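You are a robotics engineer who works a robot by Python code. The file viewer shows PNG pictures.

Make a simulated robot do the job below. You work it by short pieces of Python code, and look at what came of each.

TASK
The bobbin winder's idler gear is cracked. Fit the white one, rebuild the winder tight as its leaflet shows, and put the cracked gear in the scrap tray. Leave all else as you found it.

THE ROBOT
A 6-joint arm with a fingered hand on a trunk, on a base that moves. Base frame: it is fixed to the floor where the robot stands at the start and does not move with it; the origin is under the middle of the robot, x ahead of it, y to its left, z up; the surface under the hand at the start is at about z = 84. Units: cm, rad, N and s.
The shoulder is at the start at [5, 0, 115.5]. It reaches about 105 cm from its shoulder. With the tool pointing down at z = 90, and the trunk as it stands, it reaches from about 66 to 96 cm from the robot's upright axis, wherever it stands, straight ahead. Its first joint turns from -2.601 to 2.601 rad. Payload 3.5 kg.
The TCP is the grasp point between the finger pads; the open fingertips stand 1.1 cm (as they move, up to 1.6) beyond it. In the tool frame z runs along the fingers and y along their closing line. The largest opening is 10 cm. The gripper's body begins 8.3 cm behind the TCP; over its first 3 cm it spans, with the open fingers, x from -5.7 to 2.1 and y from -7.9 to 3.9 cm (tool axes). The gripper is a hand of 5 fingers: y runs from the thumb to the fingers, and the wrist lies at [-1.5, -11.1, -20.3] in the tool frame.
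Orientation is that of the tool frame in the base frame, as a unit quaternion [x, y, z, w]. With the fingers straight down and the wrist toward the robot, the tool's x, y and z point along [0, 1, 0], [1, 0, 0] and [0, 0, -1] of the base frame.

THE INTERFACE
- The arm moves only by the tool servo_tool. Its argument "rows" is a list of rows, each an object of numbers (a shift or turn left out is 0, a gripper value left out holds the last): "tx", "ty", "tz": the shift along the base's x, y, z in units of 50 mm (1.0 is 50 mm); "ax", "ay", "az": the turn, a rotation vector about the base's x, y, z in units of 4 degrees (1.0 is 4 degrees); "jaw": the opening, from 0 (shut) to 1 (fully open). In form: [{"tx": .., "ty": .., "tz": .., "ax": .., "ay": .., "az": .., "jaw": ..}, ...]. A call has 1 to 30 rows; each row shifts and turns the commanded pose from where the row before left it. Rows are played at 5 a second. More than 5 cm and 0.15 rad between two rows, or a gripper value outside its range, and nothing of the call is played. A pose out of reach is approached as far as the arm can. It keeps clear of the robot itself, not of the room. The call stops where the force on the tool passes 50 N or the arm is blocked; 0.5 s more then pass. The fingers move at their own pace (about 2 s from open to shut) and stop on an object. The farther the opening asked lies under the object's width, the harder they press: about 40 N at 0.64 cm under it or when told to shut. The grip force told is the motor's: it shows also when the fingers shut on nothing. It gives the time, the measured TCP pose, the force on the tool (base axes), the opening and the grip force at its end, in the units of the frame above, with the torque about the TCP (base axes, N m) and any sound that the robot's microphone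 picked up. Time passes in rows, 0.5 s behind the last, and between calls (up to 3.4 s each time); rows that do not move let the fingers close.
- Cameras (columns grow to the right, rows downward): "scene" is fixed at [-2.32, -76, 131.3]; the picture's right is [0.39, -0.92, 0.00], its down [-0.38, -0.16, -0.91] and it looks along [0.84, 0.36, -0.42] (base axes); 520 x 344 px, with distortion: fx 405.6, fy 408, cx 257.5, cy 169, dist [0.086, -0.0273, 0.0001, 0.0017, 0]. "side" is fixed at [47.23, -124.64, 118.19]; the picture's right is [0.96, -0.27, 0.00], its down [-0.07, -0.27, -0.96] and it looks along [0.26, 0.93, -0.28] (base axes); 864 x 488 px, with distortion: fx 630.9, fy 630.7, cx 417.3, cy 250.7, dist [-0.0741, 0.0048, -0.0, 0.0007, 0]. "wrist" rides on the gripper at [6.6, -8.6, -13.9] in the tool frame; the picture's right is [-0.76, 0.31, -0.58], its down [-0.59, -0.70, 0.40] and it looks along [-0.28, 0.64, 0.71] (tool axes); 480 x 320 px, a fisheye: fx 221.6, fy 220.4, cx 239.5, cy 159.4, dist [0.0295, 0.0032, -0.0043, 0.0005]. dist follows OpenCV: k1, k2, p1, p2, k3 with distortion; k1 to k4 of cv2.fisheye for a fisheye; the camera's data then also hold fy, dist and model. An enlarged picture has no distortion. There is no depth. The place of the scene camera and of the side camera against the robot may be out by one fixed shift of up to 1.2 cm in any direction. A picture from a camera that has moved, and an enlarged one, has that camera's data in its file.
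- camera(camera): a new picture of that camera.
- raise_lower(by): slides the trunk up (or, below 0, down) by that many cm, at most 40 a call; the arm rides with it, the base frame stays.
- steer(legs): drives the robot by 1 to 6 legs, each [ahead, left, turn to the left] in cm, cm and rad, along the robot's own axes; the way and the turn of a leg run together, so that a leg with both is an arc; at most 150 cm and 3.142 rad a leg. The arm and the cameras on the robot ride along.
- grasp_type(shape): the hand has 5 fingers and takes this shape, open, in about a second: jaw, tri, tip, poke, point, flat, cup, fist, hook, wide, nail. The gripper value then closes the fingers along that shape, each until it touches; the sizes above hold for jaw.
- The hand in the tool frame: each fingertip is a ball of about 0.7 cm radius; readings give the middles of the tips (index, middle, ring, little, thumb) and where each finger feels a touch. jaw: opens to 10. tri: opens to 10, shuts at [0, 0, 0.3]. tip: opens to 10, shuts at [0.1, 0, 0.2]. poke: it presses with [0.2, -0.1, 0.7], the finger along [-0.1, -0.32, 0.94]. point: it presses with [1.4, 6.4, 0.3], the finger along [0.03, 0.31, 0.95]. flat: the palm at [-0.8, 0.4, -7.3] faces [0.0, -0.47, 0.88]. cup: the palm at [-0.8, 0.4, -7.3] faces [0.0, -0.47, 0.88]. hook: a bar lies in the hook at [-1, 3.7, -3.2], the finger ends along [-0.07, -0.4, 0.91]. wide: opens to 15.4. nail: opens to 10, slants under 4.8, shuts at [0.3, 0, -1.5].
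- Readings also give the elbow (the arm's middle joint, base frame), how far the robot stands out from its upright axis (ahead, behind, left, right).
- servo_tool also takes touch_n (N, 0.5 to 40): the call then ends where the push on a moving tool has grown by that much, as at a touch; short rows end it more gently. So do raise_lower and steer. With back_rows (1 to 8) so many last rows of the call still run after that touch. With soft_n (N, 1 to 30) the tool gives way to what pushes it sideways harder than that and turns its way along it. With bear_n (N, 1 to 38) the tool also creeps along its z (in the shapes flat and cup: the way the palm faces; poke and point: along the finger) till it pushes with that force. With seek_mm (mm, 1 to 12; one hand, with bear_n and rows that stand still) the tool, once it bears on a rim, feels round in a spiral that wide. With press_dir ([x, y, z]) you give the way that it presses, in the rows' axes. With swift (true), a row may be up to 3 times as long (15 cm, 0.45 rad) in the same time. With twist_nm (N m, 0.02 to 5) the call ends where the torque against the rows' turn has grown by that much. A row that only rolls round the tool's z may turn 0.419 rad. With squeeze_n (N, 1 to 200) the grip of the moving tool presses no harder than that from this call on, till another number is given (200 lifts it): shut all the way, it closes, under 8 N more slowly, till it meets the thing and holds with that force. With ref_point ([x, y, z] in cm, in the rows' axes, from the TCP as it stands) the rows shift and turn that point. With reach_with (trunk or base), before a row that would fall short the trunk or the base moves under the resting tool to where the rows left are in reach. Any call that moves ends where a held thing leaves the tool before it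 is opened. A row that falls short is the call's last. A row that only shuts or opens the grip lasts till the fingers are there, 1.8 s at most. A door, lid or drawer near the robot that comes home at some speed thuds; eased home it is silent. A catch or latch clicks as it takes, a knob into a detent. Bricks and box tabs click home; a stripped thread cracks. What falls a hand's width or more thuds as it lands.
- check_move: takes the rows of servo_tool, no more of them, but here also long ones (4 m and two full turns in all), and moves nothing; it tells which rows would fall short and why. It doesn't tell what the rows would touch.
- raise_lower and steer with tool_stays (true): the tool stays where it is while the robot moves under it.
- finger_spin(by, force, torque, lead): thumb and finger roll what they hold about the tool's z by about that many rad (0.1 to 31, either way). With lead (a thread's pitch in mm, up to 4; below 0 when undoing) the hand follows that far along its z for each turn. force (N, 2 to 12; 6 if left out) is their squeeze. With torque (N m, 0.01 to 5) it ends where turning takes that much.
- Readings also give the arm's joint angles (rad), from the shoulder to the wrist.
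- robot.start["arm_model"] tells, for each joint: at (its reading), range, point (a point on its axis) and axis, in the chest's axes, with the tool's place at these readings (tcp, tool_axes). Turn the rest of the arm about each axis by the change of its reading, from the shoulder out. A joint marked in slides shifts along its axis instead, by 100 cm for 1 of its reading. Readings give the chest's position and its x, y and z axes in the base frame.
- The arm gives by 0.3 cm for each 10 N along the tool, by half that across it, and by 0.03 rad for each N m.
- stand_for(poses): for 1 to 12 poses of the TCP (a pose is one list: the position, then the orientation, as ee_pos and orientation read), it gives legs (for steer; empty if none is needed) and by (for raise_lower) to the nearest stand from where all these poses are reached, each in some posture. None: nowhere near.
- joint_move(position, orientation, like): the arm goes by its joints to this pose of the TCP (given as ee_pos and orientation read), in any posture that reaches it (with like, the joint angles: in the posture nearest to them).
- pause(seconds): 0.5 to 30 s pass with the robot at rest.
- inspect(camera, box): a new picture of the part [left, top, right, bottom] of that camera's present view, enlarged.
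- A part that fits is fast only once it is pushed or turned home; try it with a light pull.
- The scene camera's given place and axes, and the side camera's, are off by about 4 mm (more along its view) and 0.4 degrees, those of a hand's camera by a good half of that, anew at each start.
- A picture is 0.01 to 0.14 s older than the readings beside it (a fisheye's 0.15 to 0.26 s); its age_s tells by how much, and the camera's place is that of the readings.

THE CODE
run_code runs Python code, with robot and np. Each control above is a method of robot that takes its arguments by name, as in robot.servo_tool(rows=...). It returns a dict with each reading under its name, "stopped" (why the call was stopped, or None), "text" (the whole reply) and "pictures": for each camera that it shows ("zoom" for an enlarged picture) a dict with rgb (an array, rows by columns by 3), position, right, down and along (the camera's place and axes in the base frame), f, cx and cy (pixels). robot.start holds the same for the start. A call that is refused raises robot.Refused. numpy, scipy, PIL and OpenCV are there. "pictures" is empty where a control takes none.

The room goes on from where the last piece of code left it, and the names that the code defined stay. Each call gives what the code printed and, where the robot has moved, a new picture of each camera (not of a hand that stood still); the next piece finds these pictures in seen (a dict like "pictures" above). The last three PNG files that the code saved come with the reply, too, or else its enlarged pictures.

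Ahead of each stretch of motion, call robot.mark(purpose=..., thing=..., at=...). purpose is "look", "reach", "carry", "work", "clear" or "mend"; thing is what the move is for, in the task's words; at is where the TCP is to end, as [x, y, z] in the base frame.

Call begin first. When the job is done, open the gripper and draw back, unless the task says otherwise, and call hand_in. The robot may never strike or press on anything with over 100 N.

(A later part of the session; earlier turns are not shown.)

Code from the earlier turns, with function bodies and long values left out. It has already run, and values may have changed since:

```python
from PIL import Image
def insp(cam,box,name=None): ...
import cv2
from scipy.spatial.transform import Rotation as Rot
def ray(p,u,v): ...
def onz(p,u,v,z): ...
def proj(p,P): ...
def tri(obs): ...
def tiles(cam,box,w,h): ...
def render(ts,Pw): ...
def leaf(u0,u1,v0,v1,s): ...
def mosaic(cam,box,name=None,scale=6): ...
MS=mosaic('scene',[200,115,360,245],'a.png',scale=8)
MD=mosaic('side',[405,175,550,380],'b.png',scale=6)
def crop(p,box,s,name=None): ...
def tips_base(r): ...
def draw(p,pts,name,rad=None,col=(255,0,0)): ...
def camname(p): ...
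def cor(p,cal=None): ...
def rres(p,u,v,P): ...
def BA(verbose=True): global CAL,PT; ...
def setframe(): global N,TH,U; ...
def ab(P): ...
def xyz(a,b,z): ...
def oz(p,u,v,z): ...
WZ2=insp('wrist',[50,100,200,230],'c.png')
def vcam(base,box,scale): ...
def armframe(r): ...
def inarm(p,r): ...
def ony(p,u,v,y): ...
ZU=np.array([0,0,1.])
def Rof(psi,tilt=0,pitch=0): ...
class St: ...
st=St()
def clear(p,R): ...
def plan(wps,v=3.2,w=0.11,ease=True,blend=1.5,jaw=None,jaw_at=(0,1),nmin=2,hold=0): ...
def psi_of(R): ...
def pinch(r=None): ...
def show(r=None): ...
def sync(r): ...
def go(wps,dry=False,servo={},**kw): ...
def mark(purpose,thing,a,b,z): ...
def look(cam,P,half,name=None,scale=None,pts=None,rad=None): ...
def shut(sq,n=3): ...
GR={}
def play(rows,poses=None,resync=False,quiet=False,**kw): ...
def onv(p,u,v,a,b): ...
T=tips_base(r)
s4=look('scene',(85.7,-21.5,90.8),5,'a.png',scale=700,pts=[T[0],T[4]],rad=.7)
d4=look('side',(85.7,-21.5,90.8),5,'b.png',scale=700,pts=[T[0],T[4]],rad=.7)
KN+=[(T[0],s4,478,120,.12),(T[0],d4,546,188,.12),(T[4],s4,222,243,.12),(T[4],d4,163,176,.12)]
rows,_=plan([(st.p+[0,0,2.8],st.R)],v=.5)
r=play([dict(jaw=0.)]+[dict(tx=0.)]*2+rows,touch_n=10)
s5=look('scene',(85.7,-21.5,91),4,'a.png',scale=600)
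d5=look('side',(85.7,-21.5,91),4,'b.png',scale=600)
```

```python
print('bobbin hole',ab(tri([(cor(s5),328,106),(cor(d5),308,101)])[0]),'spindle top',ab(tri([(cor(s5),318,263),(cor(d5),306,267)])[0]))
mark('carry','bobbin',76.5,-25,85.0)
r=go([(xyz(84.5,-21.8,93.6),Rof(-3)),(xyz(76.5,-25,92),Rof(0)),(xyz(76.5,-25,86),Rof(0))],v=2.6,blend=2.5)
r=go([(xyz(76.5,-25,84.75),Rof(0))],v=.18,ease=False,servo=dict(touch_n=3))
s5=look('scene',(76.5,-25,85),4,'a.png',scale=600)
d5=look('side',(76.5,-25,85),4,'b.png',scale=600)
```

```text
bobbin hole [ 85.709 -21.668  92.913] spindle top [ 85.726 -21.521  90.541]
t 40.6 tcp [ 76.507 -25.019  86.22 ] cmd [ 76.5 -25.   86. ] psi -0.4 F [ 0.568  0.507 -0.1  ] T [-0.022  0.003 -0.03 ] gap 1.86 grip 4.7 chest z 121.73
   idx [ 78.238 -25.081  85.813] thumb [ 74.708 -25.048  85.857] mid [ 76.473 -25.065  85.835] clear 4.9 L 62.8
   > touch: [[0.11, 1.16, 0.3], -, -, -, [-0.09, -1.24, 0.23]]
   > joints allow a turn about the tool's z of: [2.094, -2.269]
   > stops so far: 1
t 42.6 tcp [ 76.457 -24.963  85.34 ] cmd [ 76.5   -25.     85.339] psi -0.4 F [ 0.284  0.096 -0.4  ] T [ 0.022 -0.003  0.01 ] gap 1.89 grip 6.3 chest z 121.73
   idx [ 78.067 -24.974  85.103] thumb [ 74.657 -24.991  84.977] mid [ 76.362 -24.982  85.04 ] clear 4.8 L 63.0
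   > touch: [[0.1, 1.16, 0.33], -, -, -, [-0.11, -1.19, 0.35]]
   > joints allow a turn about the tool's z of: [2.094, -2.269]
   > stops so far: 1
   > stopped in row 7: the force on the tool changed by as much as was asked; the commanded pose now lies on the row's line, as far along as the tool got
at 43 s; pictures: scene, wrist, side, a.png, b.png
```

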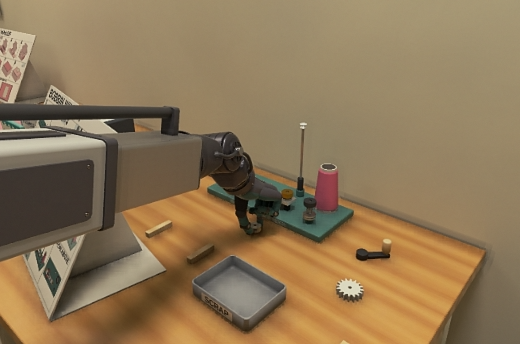

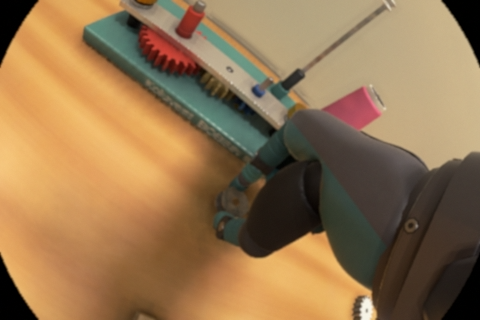

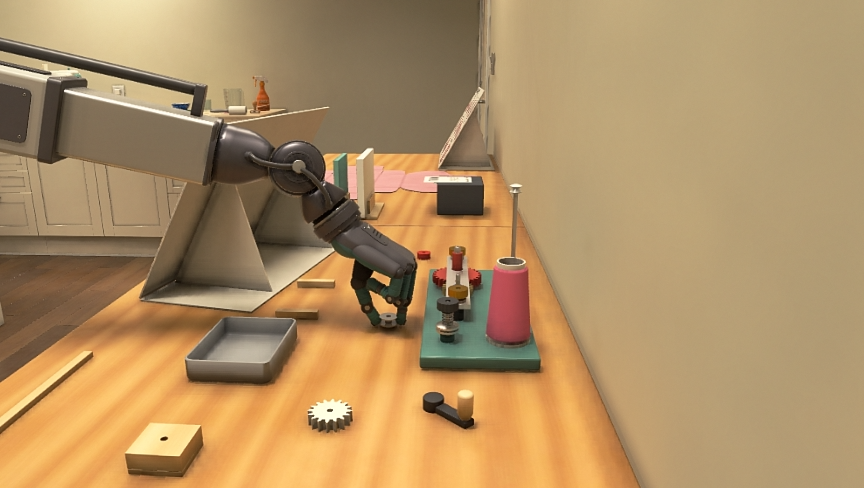

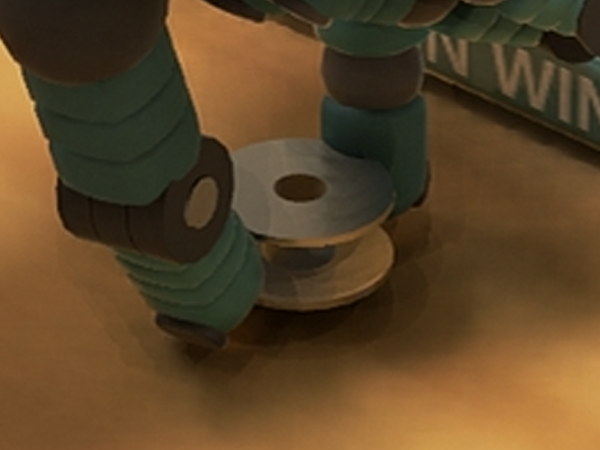

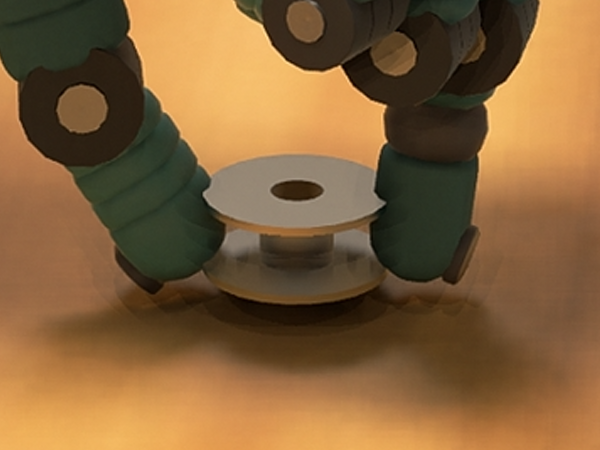

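```python
print('bobbin hole',ab(tri([(cor(s5),300,187),(cor(d5),296,190)])[0]))
mark('clear','bobbin',76.5,-25,89)
r=play([dict(jaw=.38),dict(tx=0.)],quiet=True)
mark('reach','right thumb nut',85.7,-26.2,90)
r=go([(xyz(76.5,-25,90),Rof(0)),(xyz(79,-25.5,94),Rof(-10)),(xyz(85.7,-26.2,94),Rof(-28)),(xyz(85.7,-26.2,91.9),Rof(-28))],v=2.6,blend=2)
T=tips_base(r);R4=r
s4=look('scene',(85.7,-26.2,90.5),4,'a.png',scale=640,pts=[T[0],T[4]],rad=.7)
d4=look('side',(85.7,-26.2,90.5),4,'b.png',scale=640,pts=[T[0],T[4]],rad=.7)
print(proj(cor(s4),T[[0,4]]),proj(cor(d4),T[[0,4]]))
d6=look('side',(76.5,-25,85),3,'c.png',scale=400)
```

```text
bobbin hole [ 76.437 -24.961  85.597]
t 50.5 tcp [ 85.735 -26.359  92.01 ] cmd [ 85.7 -26.2  91.9] psi -28.0 F [ 0.253  0.19  -1.2  ] T [-0.041 -0.035 -0.02 ] gap 3.15 grip 0.0 chest z 121.73
   idx [ 87.978 -27.698  91.605] thumb [ 83.372 -25.115  91.725] mid [ 85.675 -26.406  91.665] clear 4.0 L 72.1
   > joints allow a turn about the tool's z of: [0.873, -1.92]
   > stops so far: 1
[[528.471 142.447]
 [137.683 198.501]] [[509.538 204.659]
 [138.429 122.822]]
at 51 s; pictures: scene, wrist, side, a.png, b.png, c.png
```

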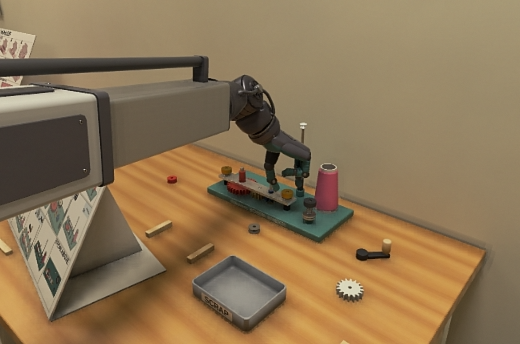

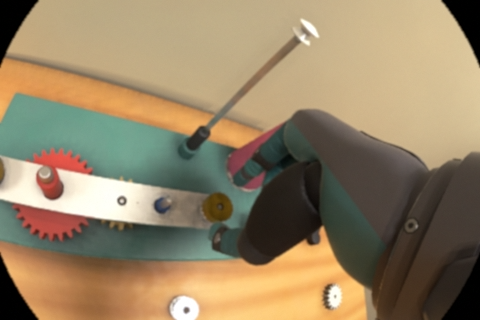

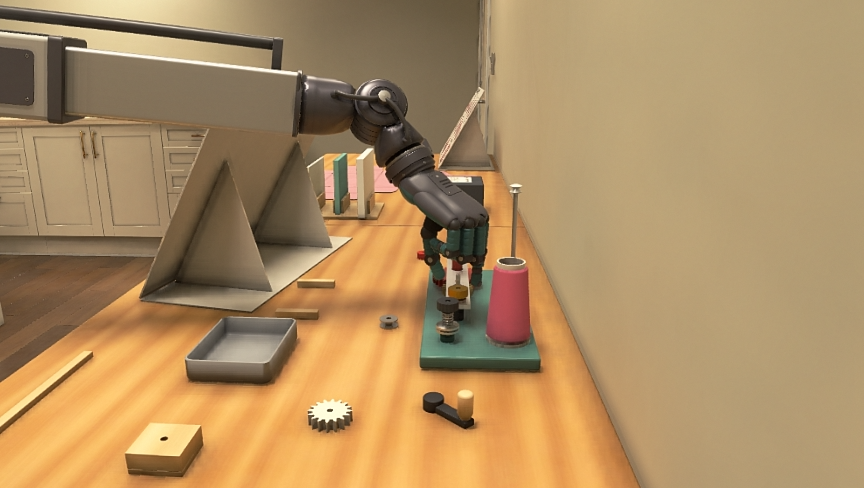

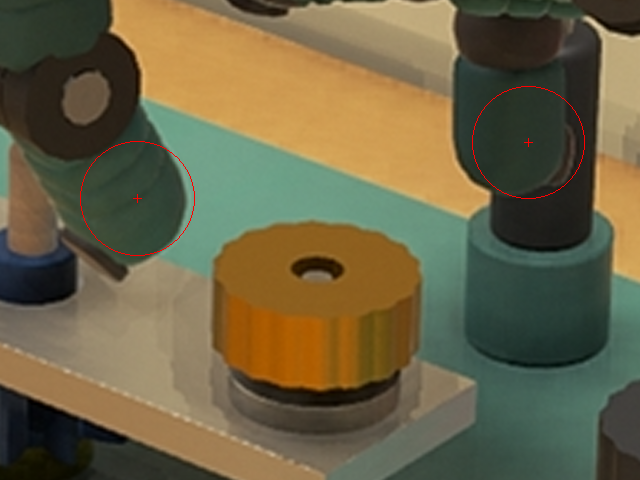

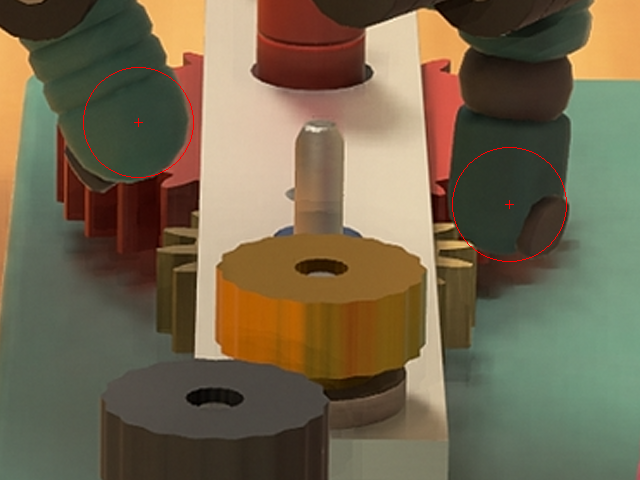

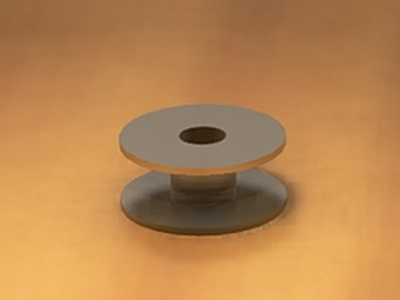

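```python
KN+=[(T[0]+xyz(0.03,0.2,-.1),s4,510,138,.15),(T[0]+xyz(0.03,0.2,-.1),d4,511,198,.15)]
print('bobbin top on table',oz(d6,202,135,85.2),onv(d6,202,135,76.45,-24.96))
nutR0=ab(tri([(cor(s4),317,268),(cor(d4),320,267)])[0]);print(nutR0)
r=go([(xyz(85.7,-26.2,90.05),Rof(-28))],v=1.0)
mark('work','right thumb nut',85.7,-26.2,90.2)
r=robot.finger_spin(by=-6.28,force=10,lead=-1.0); st.r=r; show(r)
s5=look('scene',(85.7,-26.2,90.5),4,'a.png',scale=640)
d5=look('side',(85.7,-26.2,90.5),4,'b.png',scale=640)
```

```text
bobbin top on table [ 76.435 -24.799  85.2  ] [ 76.452 -24.96   85.267]
[ 85.694 -26.161  90.203]
t 54.6 tcp [ 85.732 -26.318  90.03 ] cmd [ 85.7  -26.2   90.05] psi -27.9 F [0.221 0.285 0.1  ] T [-0.003  0.041 -0.01 ] gap 3.15 grip 0.0 chest z 121.73
   idx [ 87.977 -27.652  89.62 ] thumb [ 83.366 -25.077  89.75 ] mid [ 85.672 -26.365  89.685] clear 3.9 L 72.4
   > joints allow a turn about the tool's z of: [0.873, -1.92]
   > stops so far: 1
t 86.5 tcp [ 85.292 -26.202  91.41 ] cmd [ 85.7  -26.2   90.05] psi -45.4 F [-0.129  1.012 -0.6  ] T [0.003 0.022 0.   ] gap 0.0 grip 10.2 chest z 121.73
   idx [ 85.674 -26.177  91.418] thumb [ 84.82  -25.713  91.08 ] mid [ 85.247 -25.945  91.249] clear 2.0 L 74.3
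   > mean force: [-0.37, 0.88, 0.14]
   > stops so far: 1
   > fingers rolled: -1.798
   > strokes: 3
   > stopped: the grip shut on nothing
at 87 s; pictures: scene, wrist, side, a.png, b.png
```

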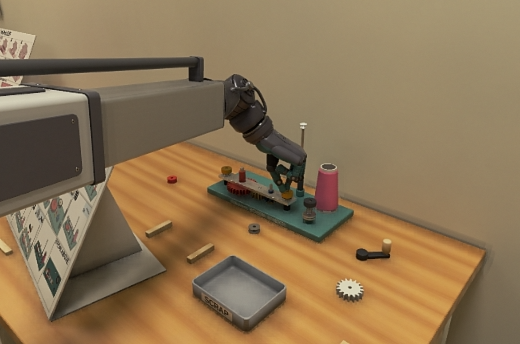

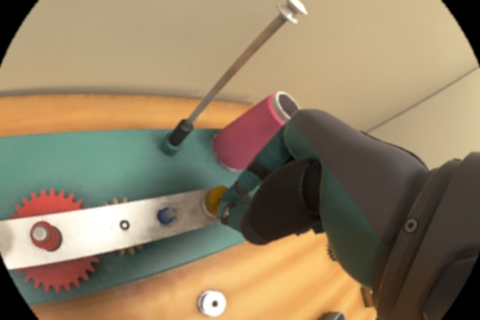

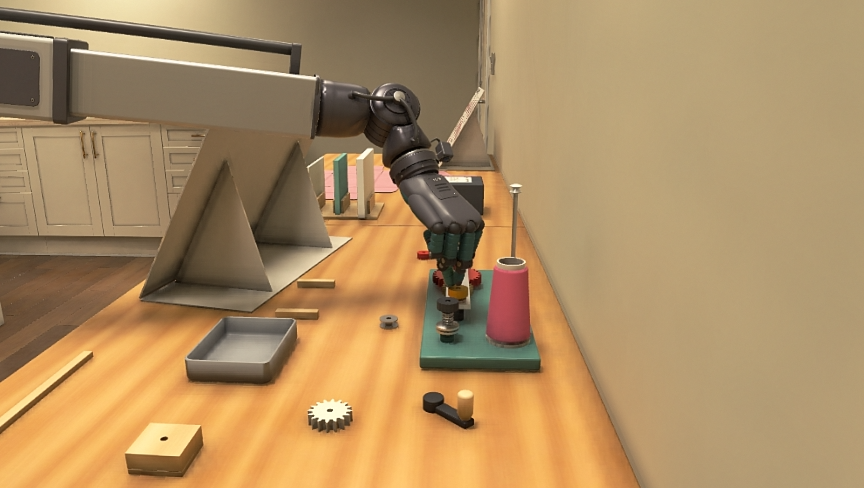

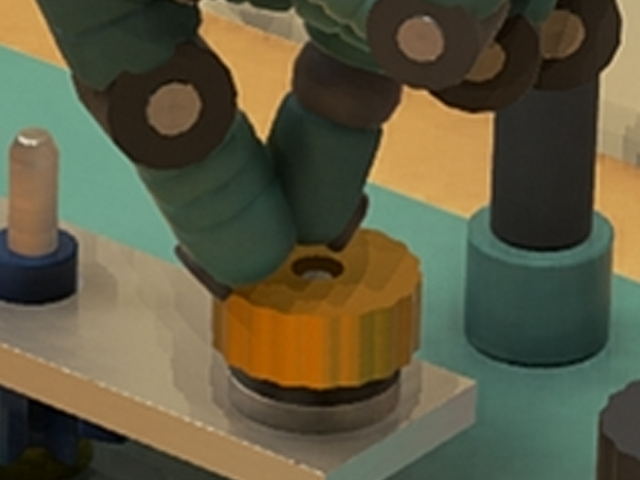

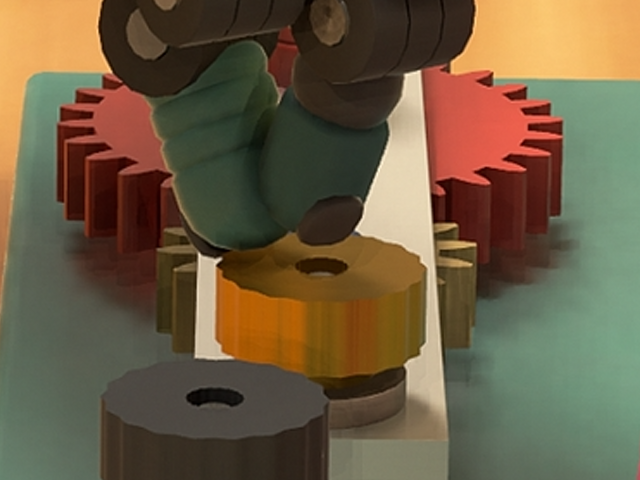

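```python
sync(st.r); st.p=st.p-xyz(.05,-.06,.06); st.jaw=0.0
NR=np.array([85.70,-26.17]); NL=np.array([85.74,-7.35])
RO=0.85
def tcp_for_index(a,b,z,R,off=(0.06,2.68,0.42)): return xyz(a,b,z)-R.apply(off)
Rr=Rof(-20)
p1=tcp_for_index(NR[0]+RO,NR[1],91.25,Rr)
mark('mend','right thumb nut',*ab(p1))
r=go([(st.p+[0,0,.6],st.R),(p1+[0,0,.4],Rr),(p1,Rr)],v=1.0,w=.09,blend=.5,jaw=.40,jaw_at=(.15,.7),hold=2)
T=tips_base(r);print(r['fingertips'])
s4=look('scene',(85.7,-26.2,90.5),4,'a.png',scale=640,pts=[T[0],T[4]],rad=.7)
d4=look('side',(85.7,-26.2,90.5),4,'b.png',scale=640,pts=[T[0],T[4]],rad=.7)
print(proj(cor(s4),T[[0,4]]),proj(cor(d4),T[[0,4]]))
```

```text
t 90.4 tcp [ 84.139 -25.471  91.42 ] cmd [ 84.011 -25.31   91.67 ] psi -20.2 F [-0.38   0.189  0.2  ] T [-0.016  0.016  0.   ] gap 3.16 grip 0.1 chest z 121.73
   idx [ 86.713 -26.443  91.028] thumb [ 81.544 -24.505  91.122] mid [ 84.128 -25.474  91.075] clear 3.8 L 70.1
   > mean force: [0.32, 0.11, -0.01]
   > joints allow a turn about the tool's z of: [1.222, -1.92]
   > stops so far: 1
[[-0.02, 2.75, 0.4], [-0.86, -1.23, -3.24], [-2.28, -1.53, -4.07], [-3.32, -1.59, -4.94], [0.01, -2.77, 0.29]]
[[385.897 188.242]
 [  4.084 278.977]] [[403.202 213.8  ]
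 [ -3.794 150.083]]
at 91 s; pictures: scene, wrist, side, a.png, b.png
```

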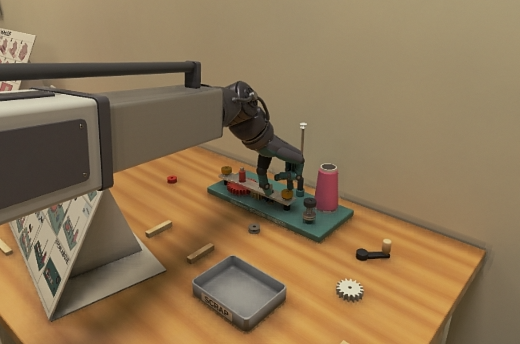

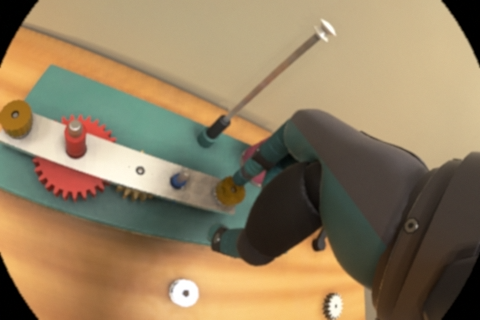

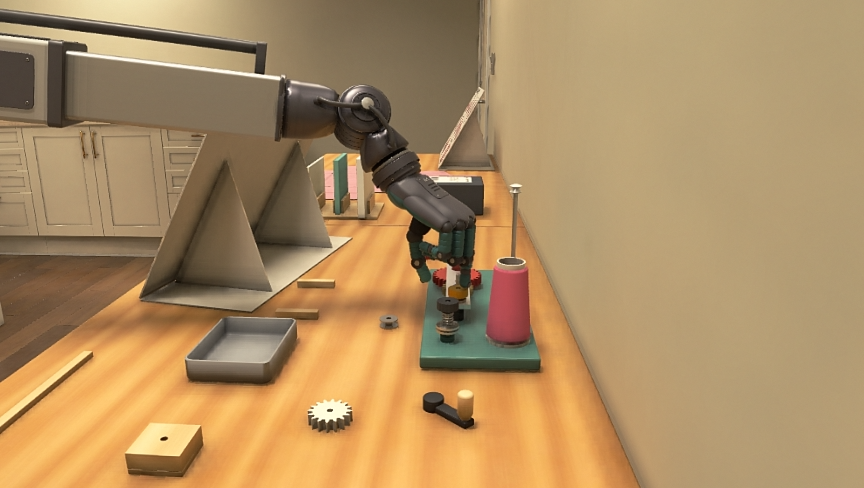

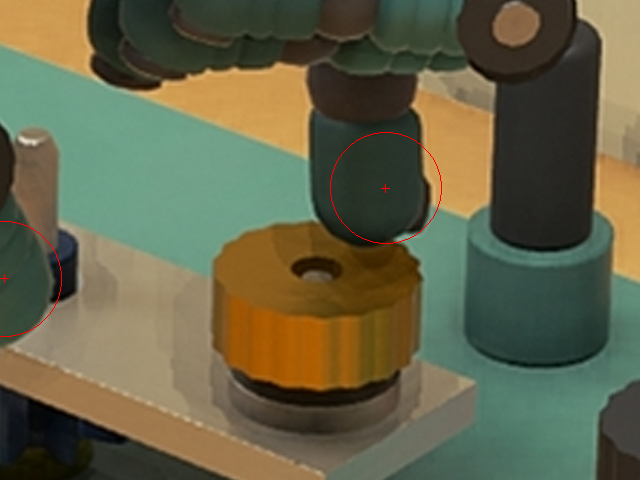

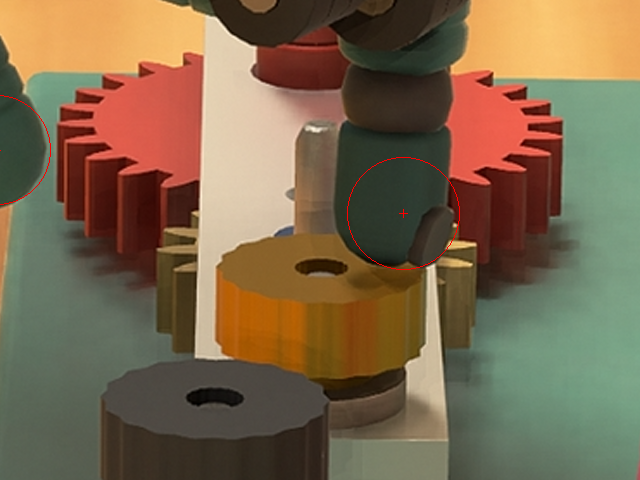

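```python
def tri2(s,us,d,ud):
    P,e=tri([(cor(s),*us),(cor(d),*ud)]); return ab(P),e
print(tri2(s4,(366,190),d4,(392,212)))
def rerender(src,p):
    H,W=p['rgb'].shape[:2];Uu,V=np.meshgrid(np.arange(W),np.arange(H))
    return render([src],p['position']+100*(p['along']+((Uu-p['cx'])/p['f'])[...,None]*p['right']+((V-p['cy'])/p['f'])[...,None]*p['down']))
def side_by_side(ims,name): Image.fromarray(np.hstack([np.asarray(i).astype(np.uint8) for i in ims])).save(name)
b=(slice(210,440),slice(200,440))
im=np.vstack([np.hstack([rerender(MS,s4)[b],s5['rgb'][b],s4['rgb'][b]]),np.hstack([rerender(MD,d4)[b],d5['rgb'][b],d4['rgb'][b]])])
Image.fromarray(im).resize((1440,920),Image.BICUBIC).save('a.png')
```

```text
(array([ 86.582, -26.228,  90.977]), [0.01, 0.01])
at 91 s; pictures: a.png
```

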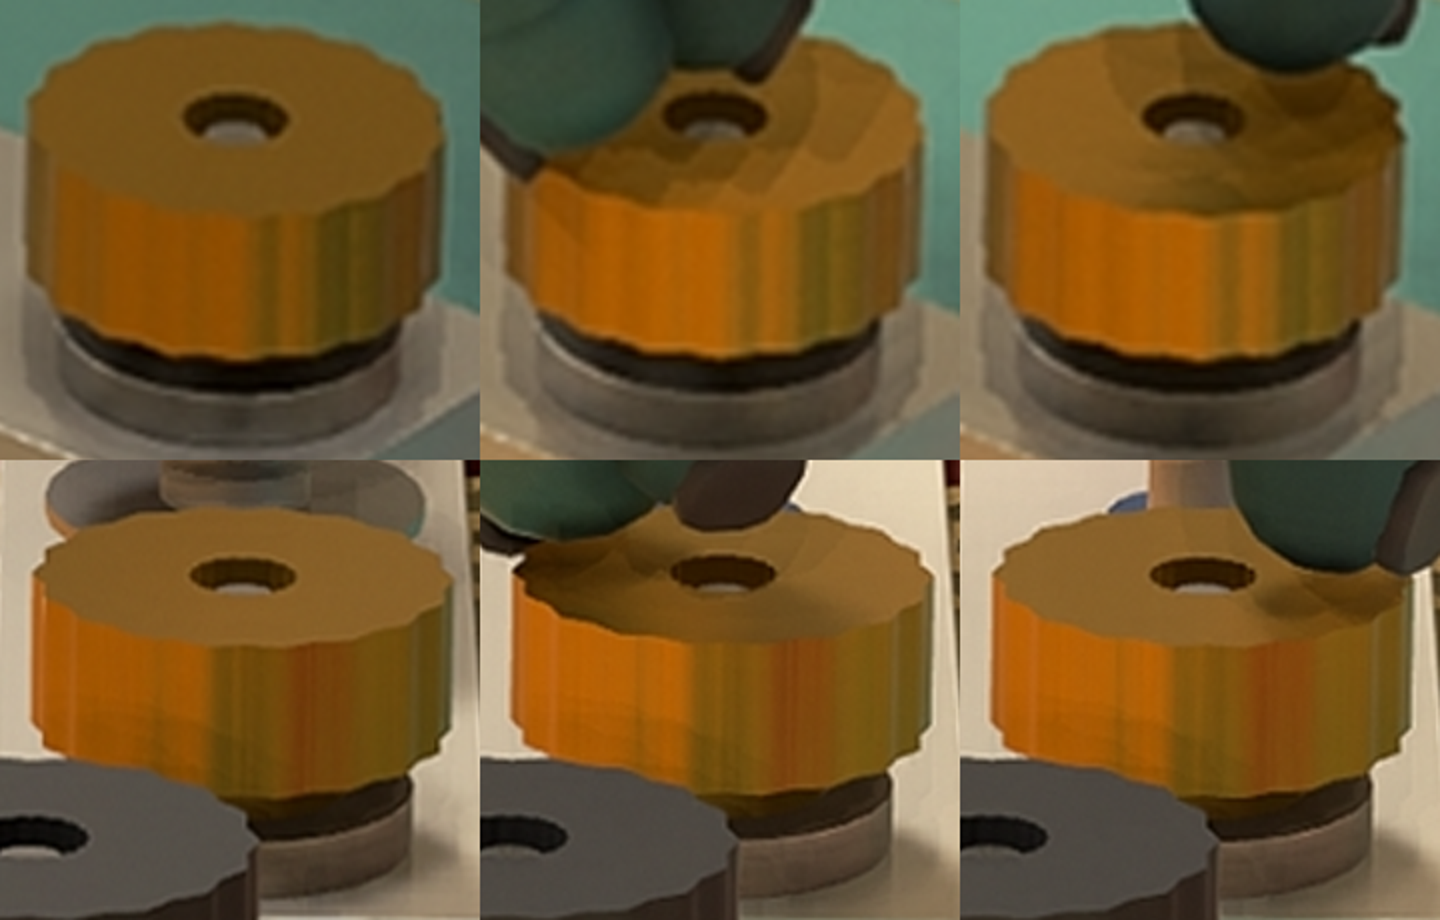

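```python
st.p=st.p+xyz(0,.04,-.3)
mark('reach','right thumb nut',NR[0],NR[1],90.0)
r=go([(st.p+[0,0,.35],st.R),(xyz(*NR,91.7),Rof(-35)),(xyz(*NR,90.0),Rof(-35))],v=1.2,w=.1,blend=.5)
r=shut(30,4)
s5=look('scene',(85.7,-26.2,90.5),4,'a.png',scale=640)
d5=look('side',(85.7,-26.2,90.5),4,'b.png',scale=640)
```

```text
t 92.5 tcp [ 85.691 -26.29   89.91 ] cmd [ 85.7  -26.17  90.  ] psi -35.3 F [ 0.508 -0.884  0.6  ] T [-0.013  0.006 -0.03 ] gap 3.16 grip 0.0 chest z 121.73
   idx [ 87.923 -27.896  89.508] thumb [ 83.436 -24.681  89.622] mid [ 85.679 -26.289  89.565] clear 3.1 L 73.3
   > joints allow a turn about the tool's z of: [0.698, -2.094]
   > stops so far: 1
t 94.9 tcp [ 85.609 -26.328  89.99 ] cmd [ 85.7  -26.17  90.  ] psi -35.2 F [-0.674  3.888 -0.7  ] T [-0.003 -0.022  0.06 ] gap 2.15 grip 29.2 chest z 121.73
   idx [ 87.035 -27.273  89.665] thumb [ 84.223 -25.413  89.845] mid [ 85.629 -26.343  89.755] clear 3.0 L 73.2
   > mean force: [-0.43, 1.49, -0.05]
   > touch: [[-0.02, 1.27, 0.29], -, -, -, [0.0, -1.18, 0.21]]
   > joints allow a turn about the tool's z of: [0.698, -2.094]
   > stops so far: 1
at 95 s; pictures: scene, wrist, side, a.png, b.png
```

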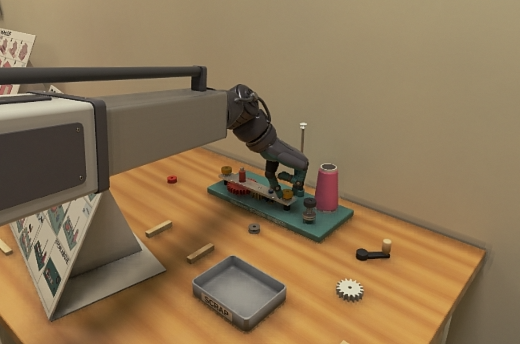

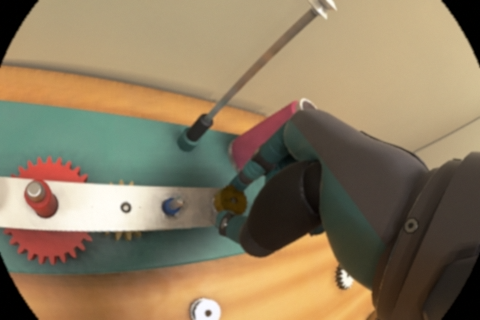

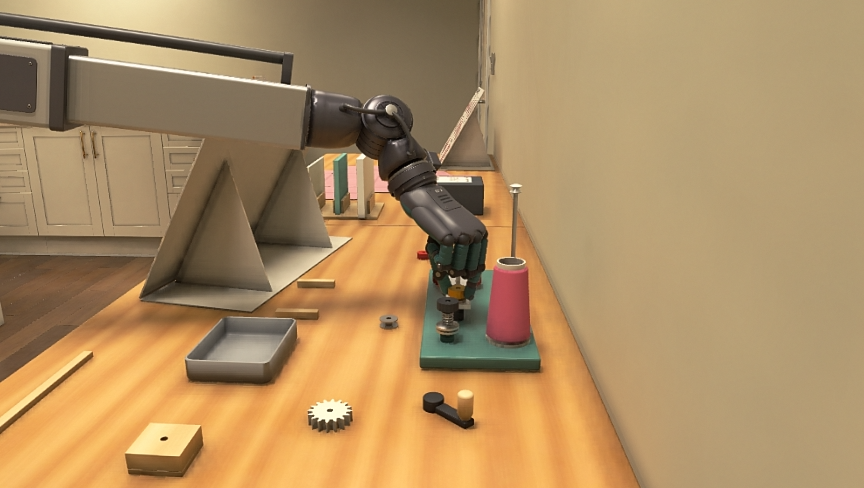

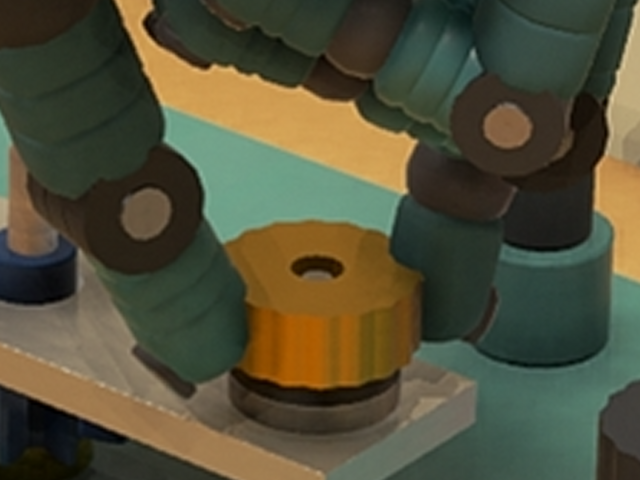

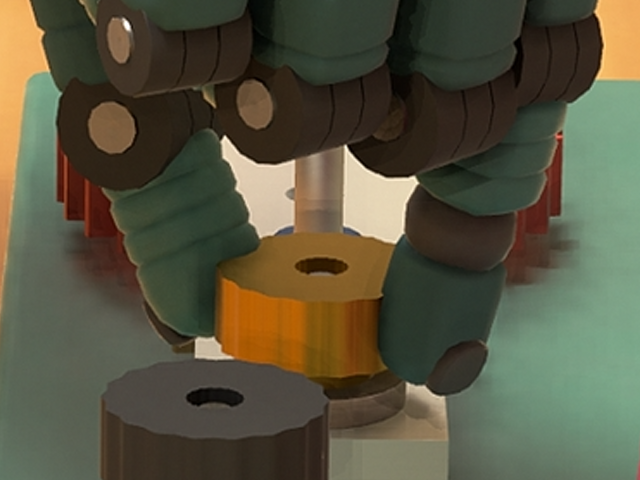

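```python
mark('work','right thumb nut',NR[0],NR[1],90.0)
def turn(deg,step=2.0,hold=2,**kw):
    n=int(np.ceil(abs(deg)/step)); rows=[dict(az=float(deg/n/4)) for _ in range(n)]+[dict(tx=0.)]*hold
    return play(rows,**kw)
r=turn(10,twist_nm=0.9,hold=0);print(r['fingertips'][0],r['fingertips'][4])
s6=look('scene',(85.7,-26.2,90.5),4,scale=640)
r=turn(16,twist_nm=0.9,hold=0);print(r['fingertips'][0],r['fingertips'][4])
s7=look('scene',(85.7,-26.2,90.5),4,scale=640)
b=(slice(190,440),slice(180,460))
Image.fromarray(np.hstack([s5['rgb'][b],s6['rgb'][b],s7['rgb'][b]])).resize((1260,375),Image.BICUBIC).save('a.png')
```

```text
t 96.2 tcp [ 85.592 -26.217  89.89 ] cmd [ 85.7  -26.17  90.  ] psi -25.5 F [-2.054 -0.479  0.3  ] T [-0.013  0.006 -0.05 ] gap 2.14 grip 30.1 chest z 121.73
   idx [ 87.179 -27.053  89.62 ] thumb [ 84.311 -25.307  89.561] mid [ 85.745 -26.18   89.59 ] clear 4.0 L 72.0
   > touch: [[0.03, 1.28, 0.29], -, -, -, [0.27, -1.0, 0.32]]
   > joints allow a turn about the tool's z of: [0.873, -1.92]
   > stops so far: 1
[-0.07, 1.79, 0.28] [0.27, -1.55, 0.32]
t 98.4 tcp [ 85.593 -26.375  89.95 ] cmd [ 85.7  -26.17  90.  ] psi -9.7 F [-5.057 -0.961  0.3  ] T [-0.035  0.009 -0.24 ] gap 2.14 grip 30.2 chest z 121.73
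   idx [ 87.139 -26.651  89.662] thumb [ 84.196 -25.703  89.716] mid [ 85.668 -26.177  89.689] clear 6.1 L 70.8
   > touch: [[0.09, 1.25, 0.37], -, -, -, [0.47, -1.12, 0.17]]
   > joints allow a turn about the tool's z of: [1.222, -1.571]
   > stops so far: 1
[-0.01, 1.57, 0.29] [0.43, -1.49, 0.23]
at 98 s; pictures: scene, wrist, side, a.png
```

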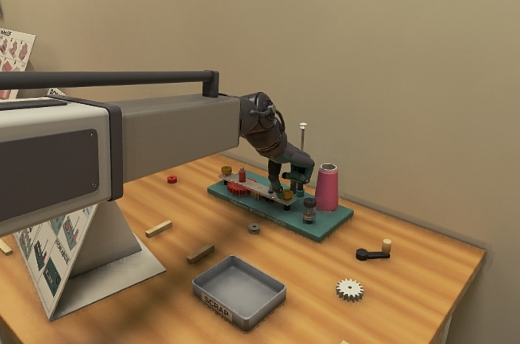

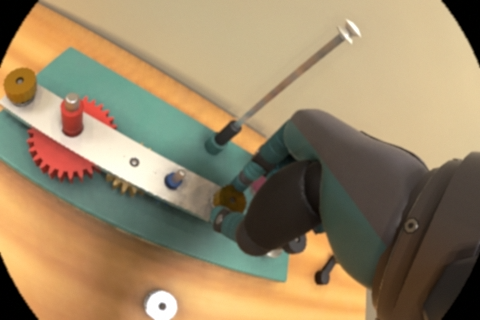

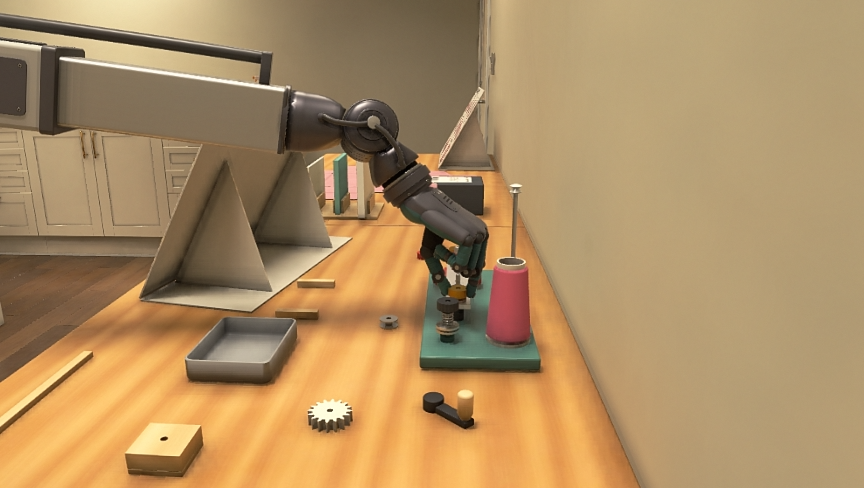

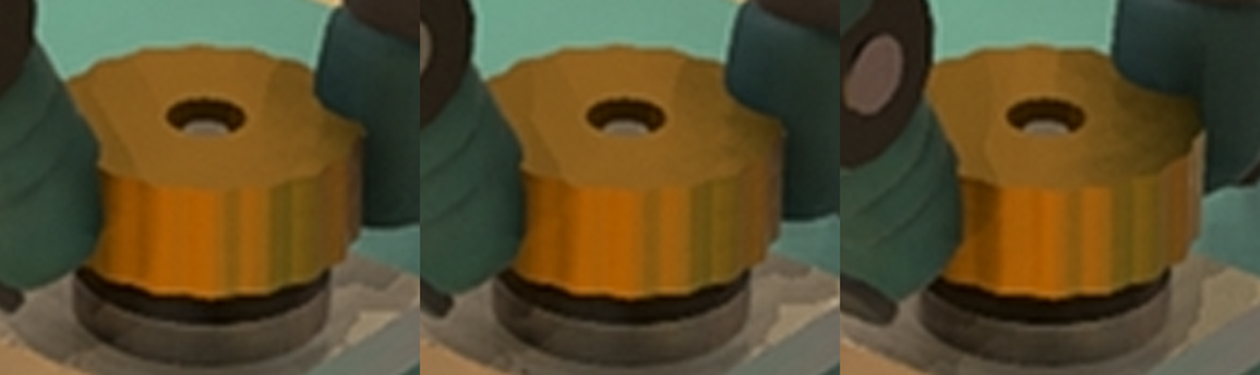

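```python
print(st.r['fingertips'])
d7=look('side',(85.7,-26.2,90.5),4,'b.png',scale=640)
w7=look('wrist',(85.7,-26.2,90.2),3,'c.png',scale=1.3)
def shift(a,b,box):
    A=cv2.cvtColor(np.asarray(a).astype(np.uint8),cv2.COLOR_RGB2GRAY).astype(np.float32);B=cv2.cvtColor(np.asarray(b).astype(np.uint8),cv2.COLOR_RGB2GRAY).astype(np.float32)
    x0,y0,x1,y1=box; m=8
    t=A[y0:y1,x0:x1]; s=B[y0-m:y1+m,x0-m:x1+m]
    c=cv2.matchTemplate(s,t,cv2.TM_CCOEFF_NORMED); _,mx,_,(i,j)=cv2.minMaxLoc(c)
    def sub(a,b,c_): return .5*(a-c_)/(a-2*b+c_)
    dx=i-m+(sub(c[j,i-1],c[j,i],c[j,i+1]) if 0<i<2*m else 0); dy=j-m+(sub(c[j-1,i],c[j,i],c[j+1,i]) if 0<j<2*m else 0)
    return round(float(dx),2),round(float(dy),2),round(mx,2)
for nm,s in [('s5',s5),('s6',s6),('s7',s7)]:
    print(nm,'hole',shift(s4['rgb'],s['rgb'],(285,250,350,288)),'side',shift(s4['rgb'],s['rgb'],(280,305,390,395)),'washer',shift(s4['rgb'],s['rgb'],(270,400,390,440)),'bridge',shift(s4['rgb'],s['rgb'],(250,430,420,470)))
Image.fromarray(s7['rgb']).save('a.png')
```

```text
[[-0.01, 1.57, 0.29], [-0.8, -1.58, -4.83], [-2.33, -2.0, -5.5], [-3.22, -1.7, -6.31], [0.43, -1.49, 0.23]]
s5 hole (-0.34, -0.5, 0.89) side (0.48, -1.28, 0.91) washer (-0.2, -0.32, 0.94) bridge (-1.63, 0.24, 0.97)
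s6 hole (-0.2, -0.5, 0.9) side (0.87, -1.38, 0.91) washer (-0.24, -0.3, 0.94) bridge (-1.73, 0.17, 0.96)
s7 hole (-0.01, -0.52, 0.93) side (3.9, -1.68, 0.93) washer (-0.43, -0.36, 0.93) bridge (-2.31, 0.24, 0.95)
at 98 s; pictures: b.png, c.png, a.png
```

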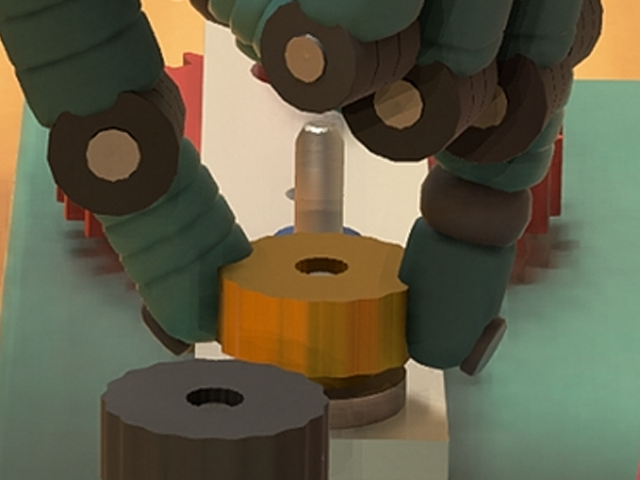

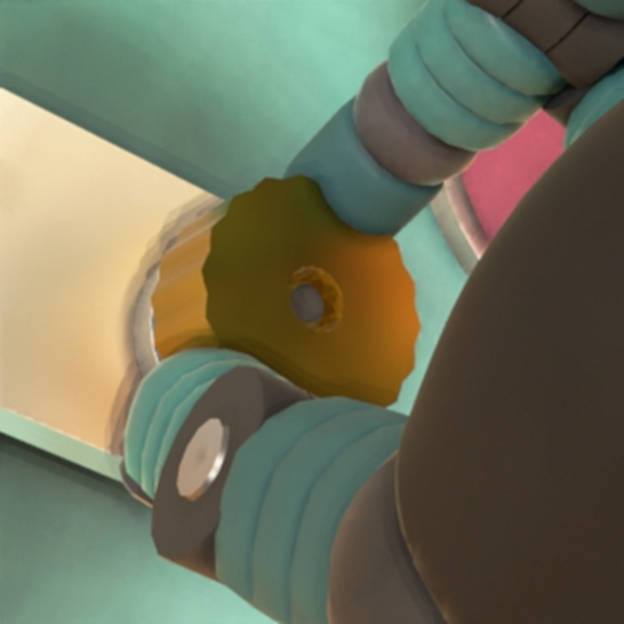

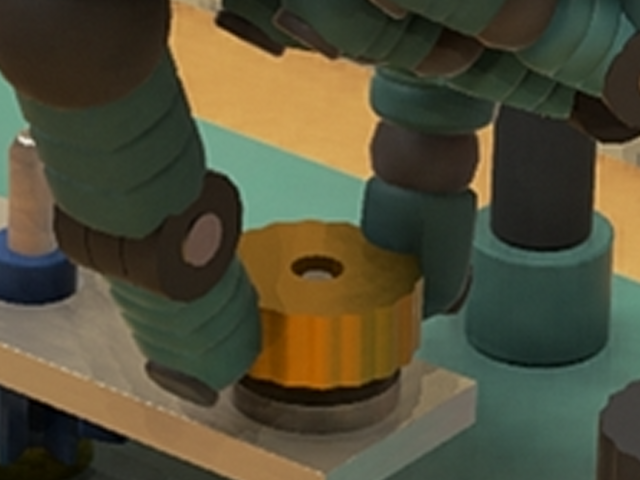

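```python
r=play([dict(jaw=0.)]+[dict(tx=0.)]*2+[dict(az=.5)]*7,squeeze_n=45,twist_nm=0.7);print(r['fingertips'][0],r['fingertips'][4])
s8=look('scene',(85.7,-26.2,90.5),4,'a.png',scale=640)
for nm,s in [('s8',s8)]:
    print(nm,'hole',shift(s4['rgb'],s['rgb'],(285,250,350,288)),'side',shift(s4['rgb'],s['rgb'],(280,305,390,395)),'washer',shift(s4['rgb'],s['rgb'],(270,400,390,440)),'boss',shift(s4['rgb'],s['rgb'],(500,200,620,370)))
w8=look('wrist',(85.7,-26.2,90.2),3,'c.png',scale=1.3)
```

```text
t 100.8 tcp [ 85.58  -26.148  89.99 ] cmd [ 85.7  -26.17  90.  ] psi 4.4 F [-8.518  4.627  0.3  ] T [ 0.029 -0.054 -0.23 ] gap 2.22 grip 40.2 chest z 121.79
   idx [ 87.276 -25.766  89.737] thumb [ 84.395 -27.163  89.907] mid [ 85.836 -26.465  89.822] clear 7.8 L 70.4
   > touch: [[0.17, 1.35, 0.21], -, -, -, [-0.78, -0.77, 0.09]]
   > joints allow a turn about the tool's z of: [1.396, -1.396]
   > stops so far: 1
[0.25, 1.72, 0.26] [-0.92, -1.26, 0.08]
s8 hole (8.0, -2.33, 0.39) side (-2.73, -0.08, 0.55) washer (4.06, -0.93, 0.79) boss (-0.34, 0.05, 0.98)
at 101 s; pictures: scene, wrist, side, a.png, c.png
```

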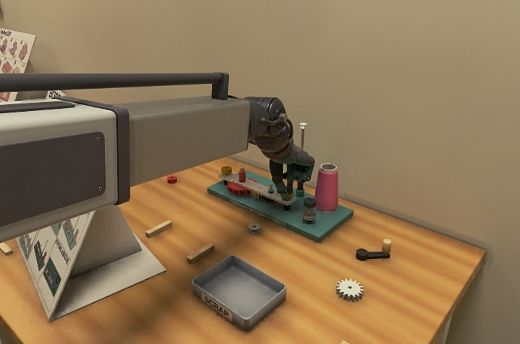

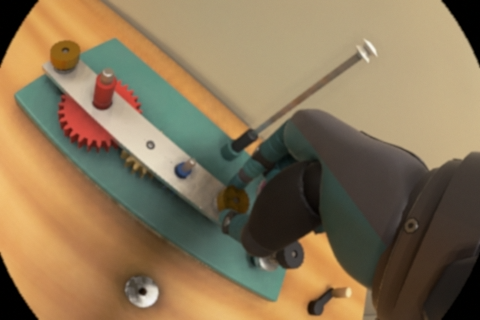

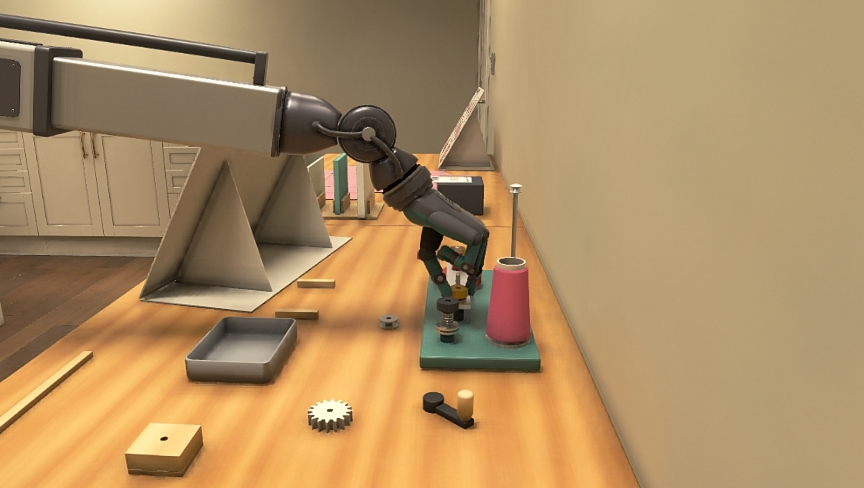

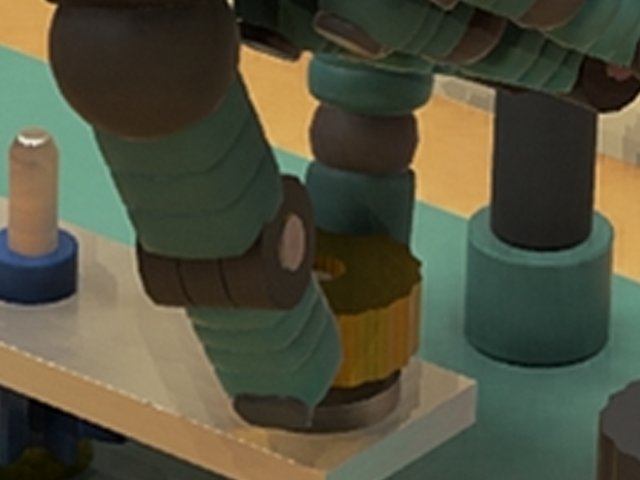

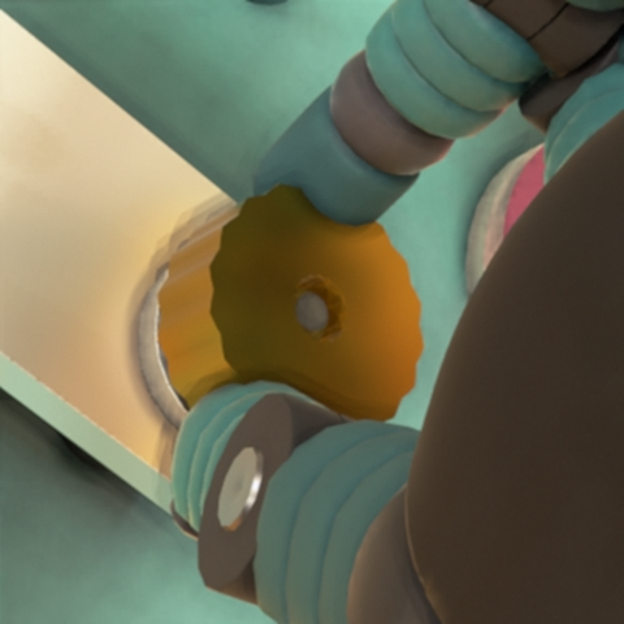

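```python
def topview(p,a,b,z,half,n=400):
    A_,B_=np.meshgrid(np.linspace(half,-half,n),np.linspace(half,-half,n),indexing='ij')
    P=(a+A_)[...,None]*N+(b+B_)[...,None]*U+z*ZU
    return render([cor(p)],P)
ims=[topview(p,*NR,90.21,1.8,360) for p in (MS,s4,s7,s8)]
ims2=[topview(p,*NR,90.21,1.8,360) for p in (WZ2,w7,w8,s6)]
Image.fromarray(np.vstack([np.hstack(ims),np.hstack(ims2)])).save('a.png')
d8=look('side',(85.7,-26.2,90.5),4,'b.png',scale=640)
print(shift(d4['rgb'],d8['rgb'],(290,250,352,285)),shift(d4['rgb'],d7['rgb'],(290,250,352,285)),shift(d4['rgb'],d8['rgb'],(180,380,250,415)))
```

```text
(0.03, -0.95, 0.95) (-0.04, -0.79, 0.96) (0.06, 0.02, 1.0)
at 101 s; pictures: a.png, b.png
```

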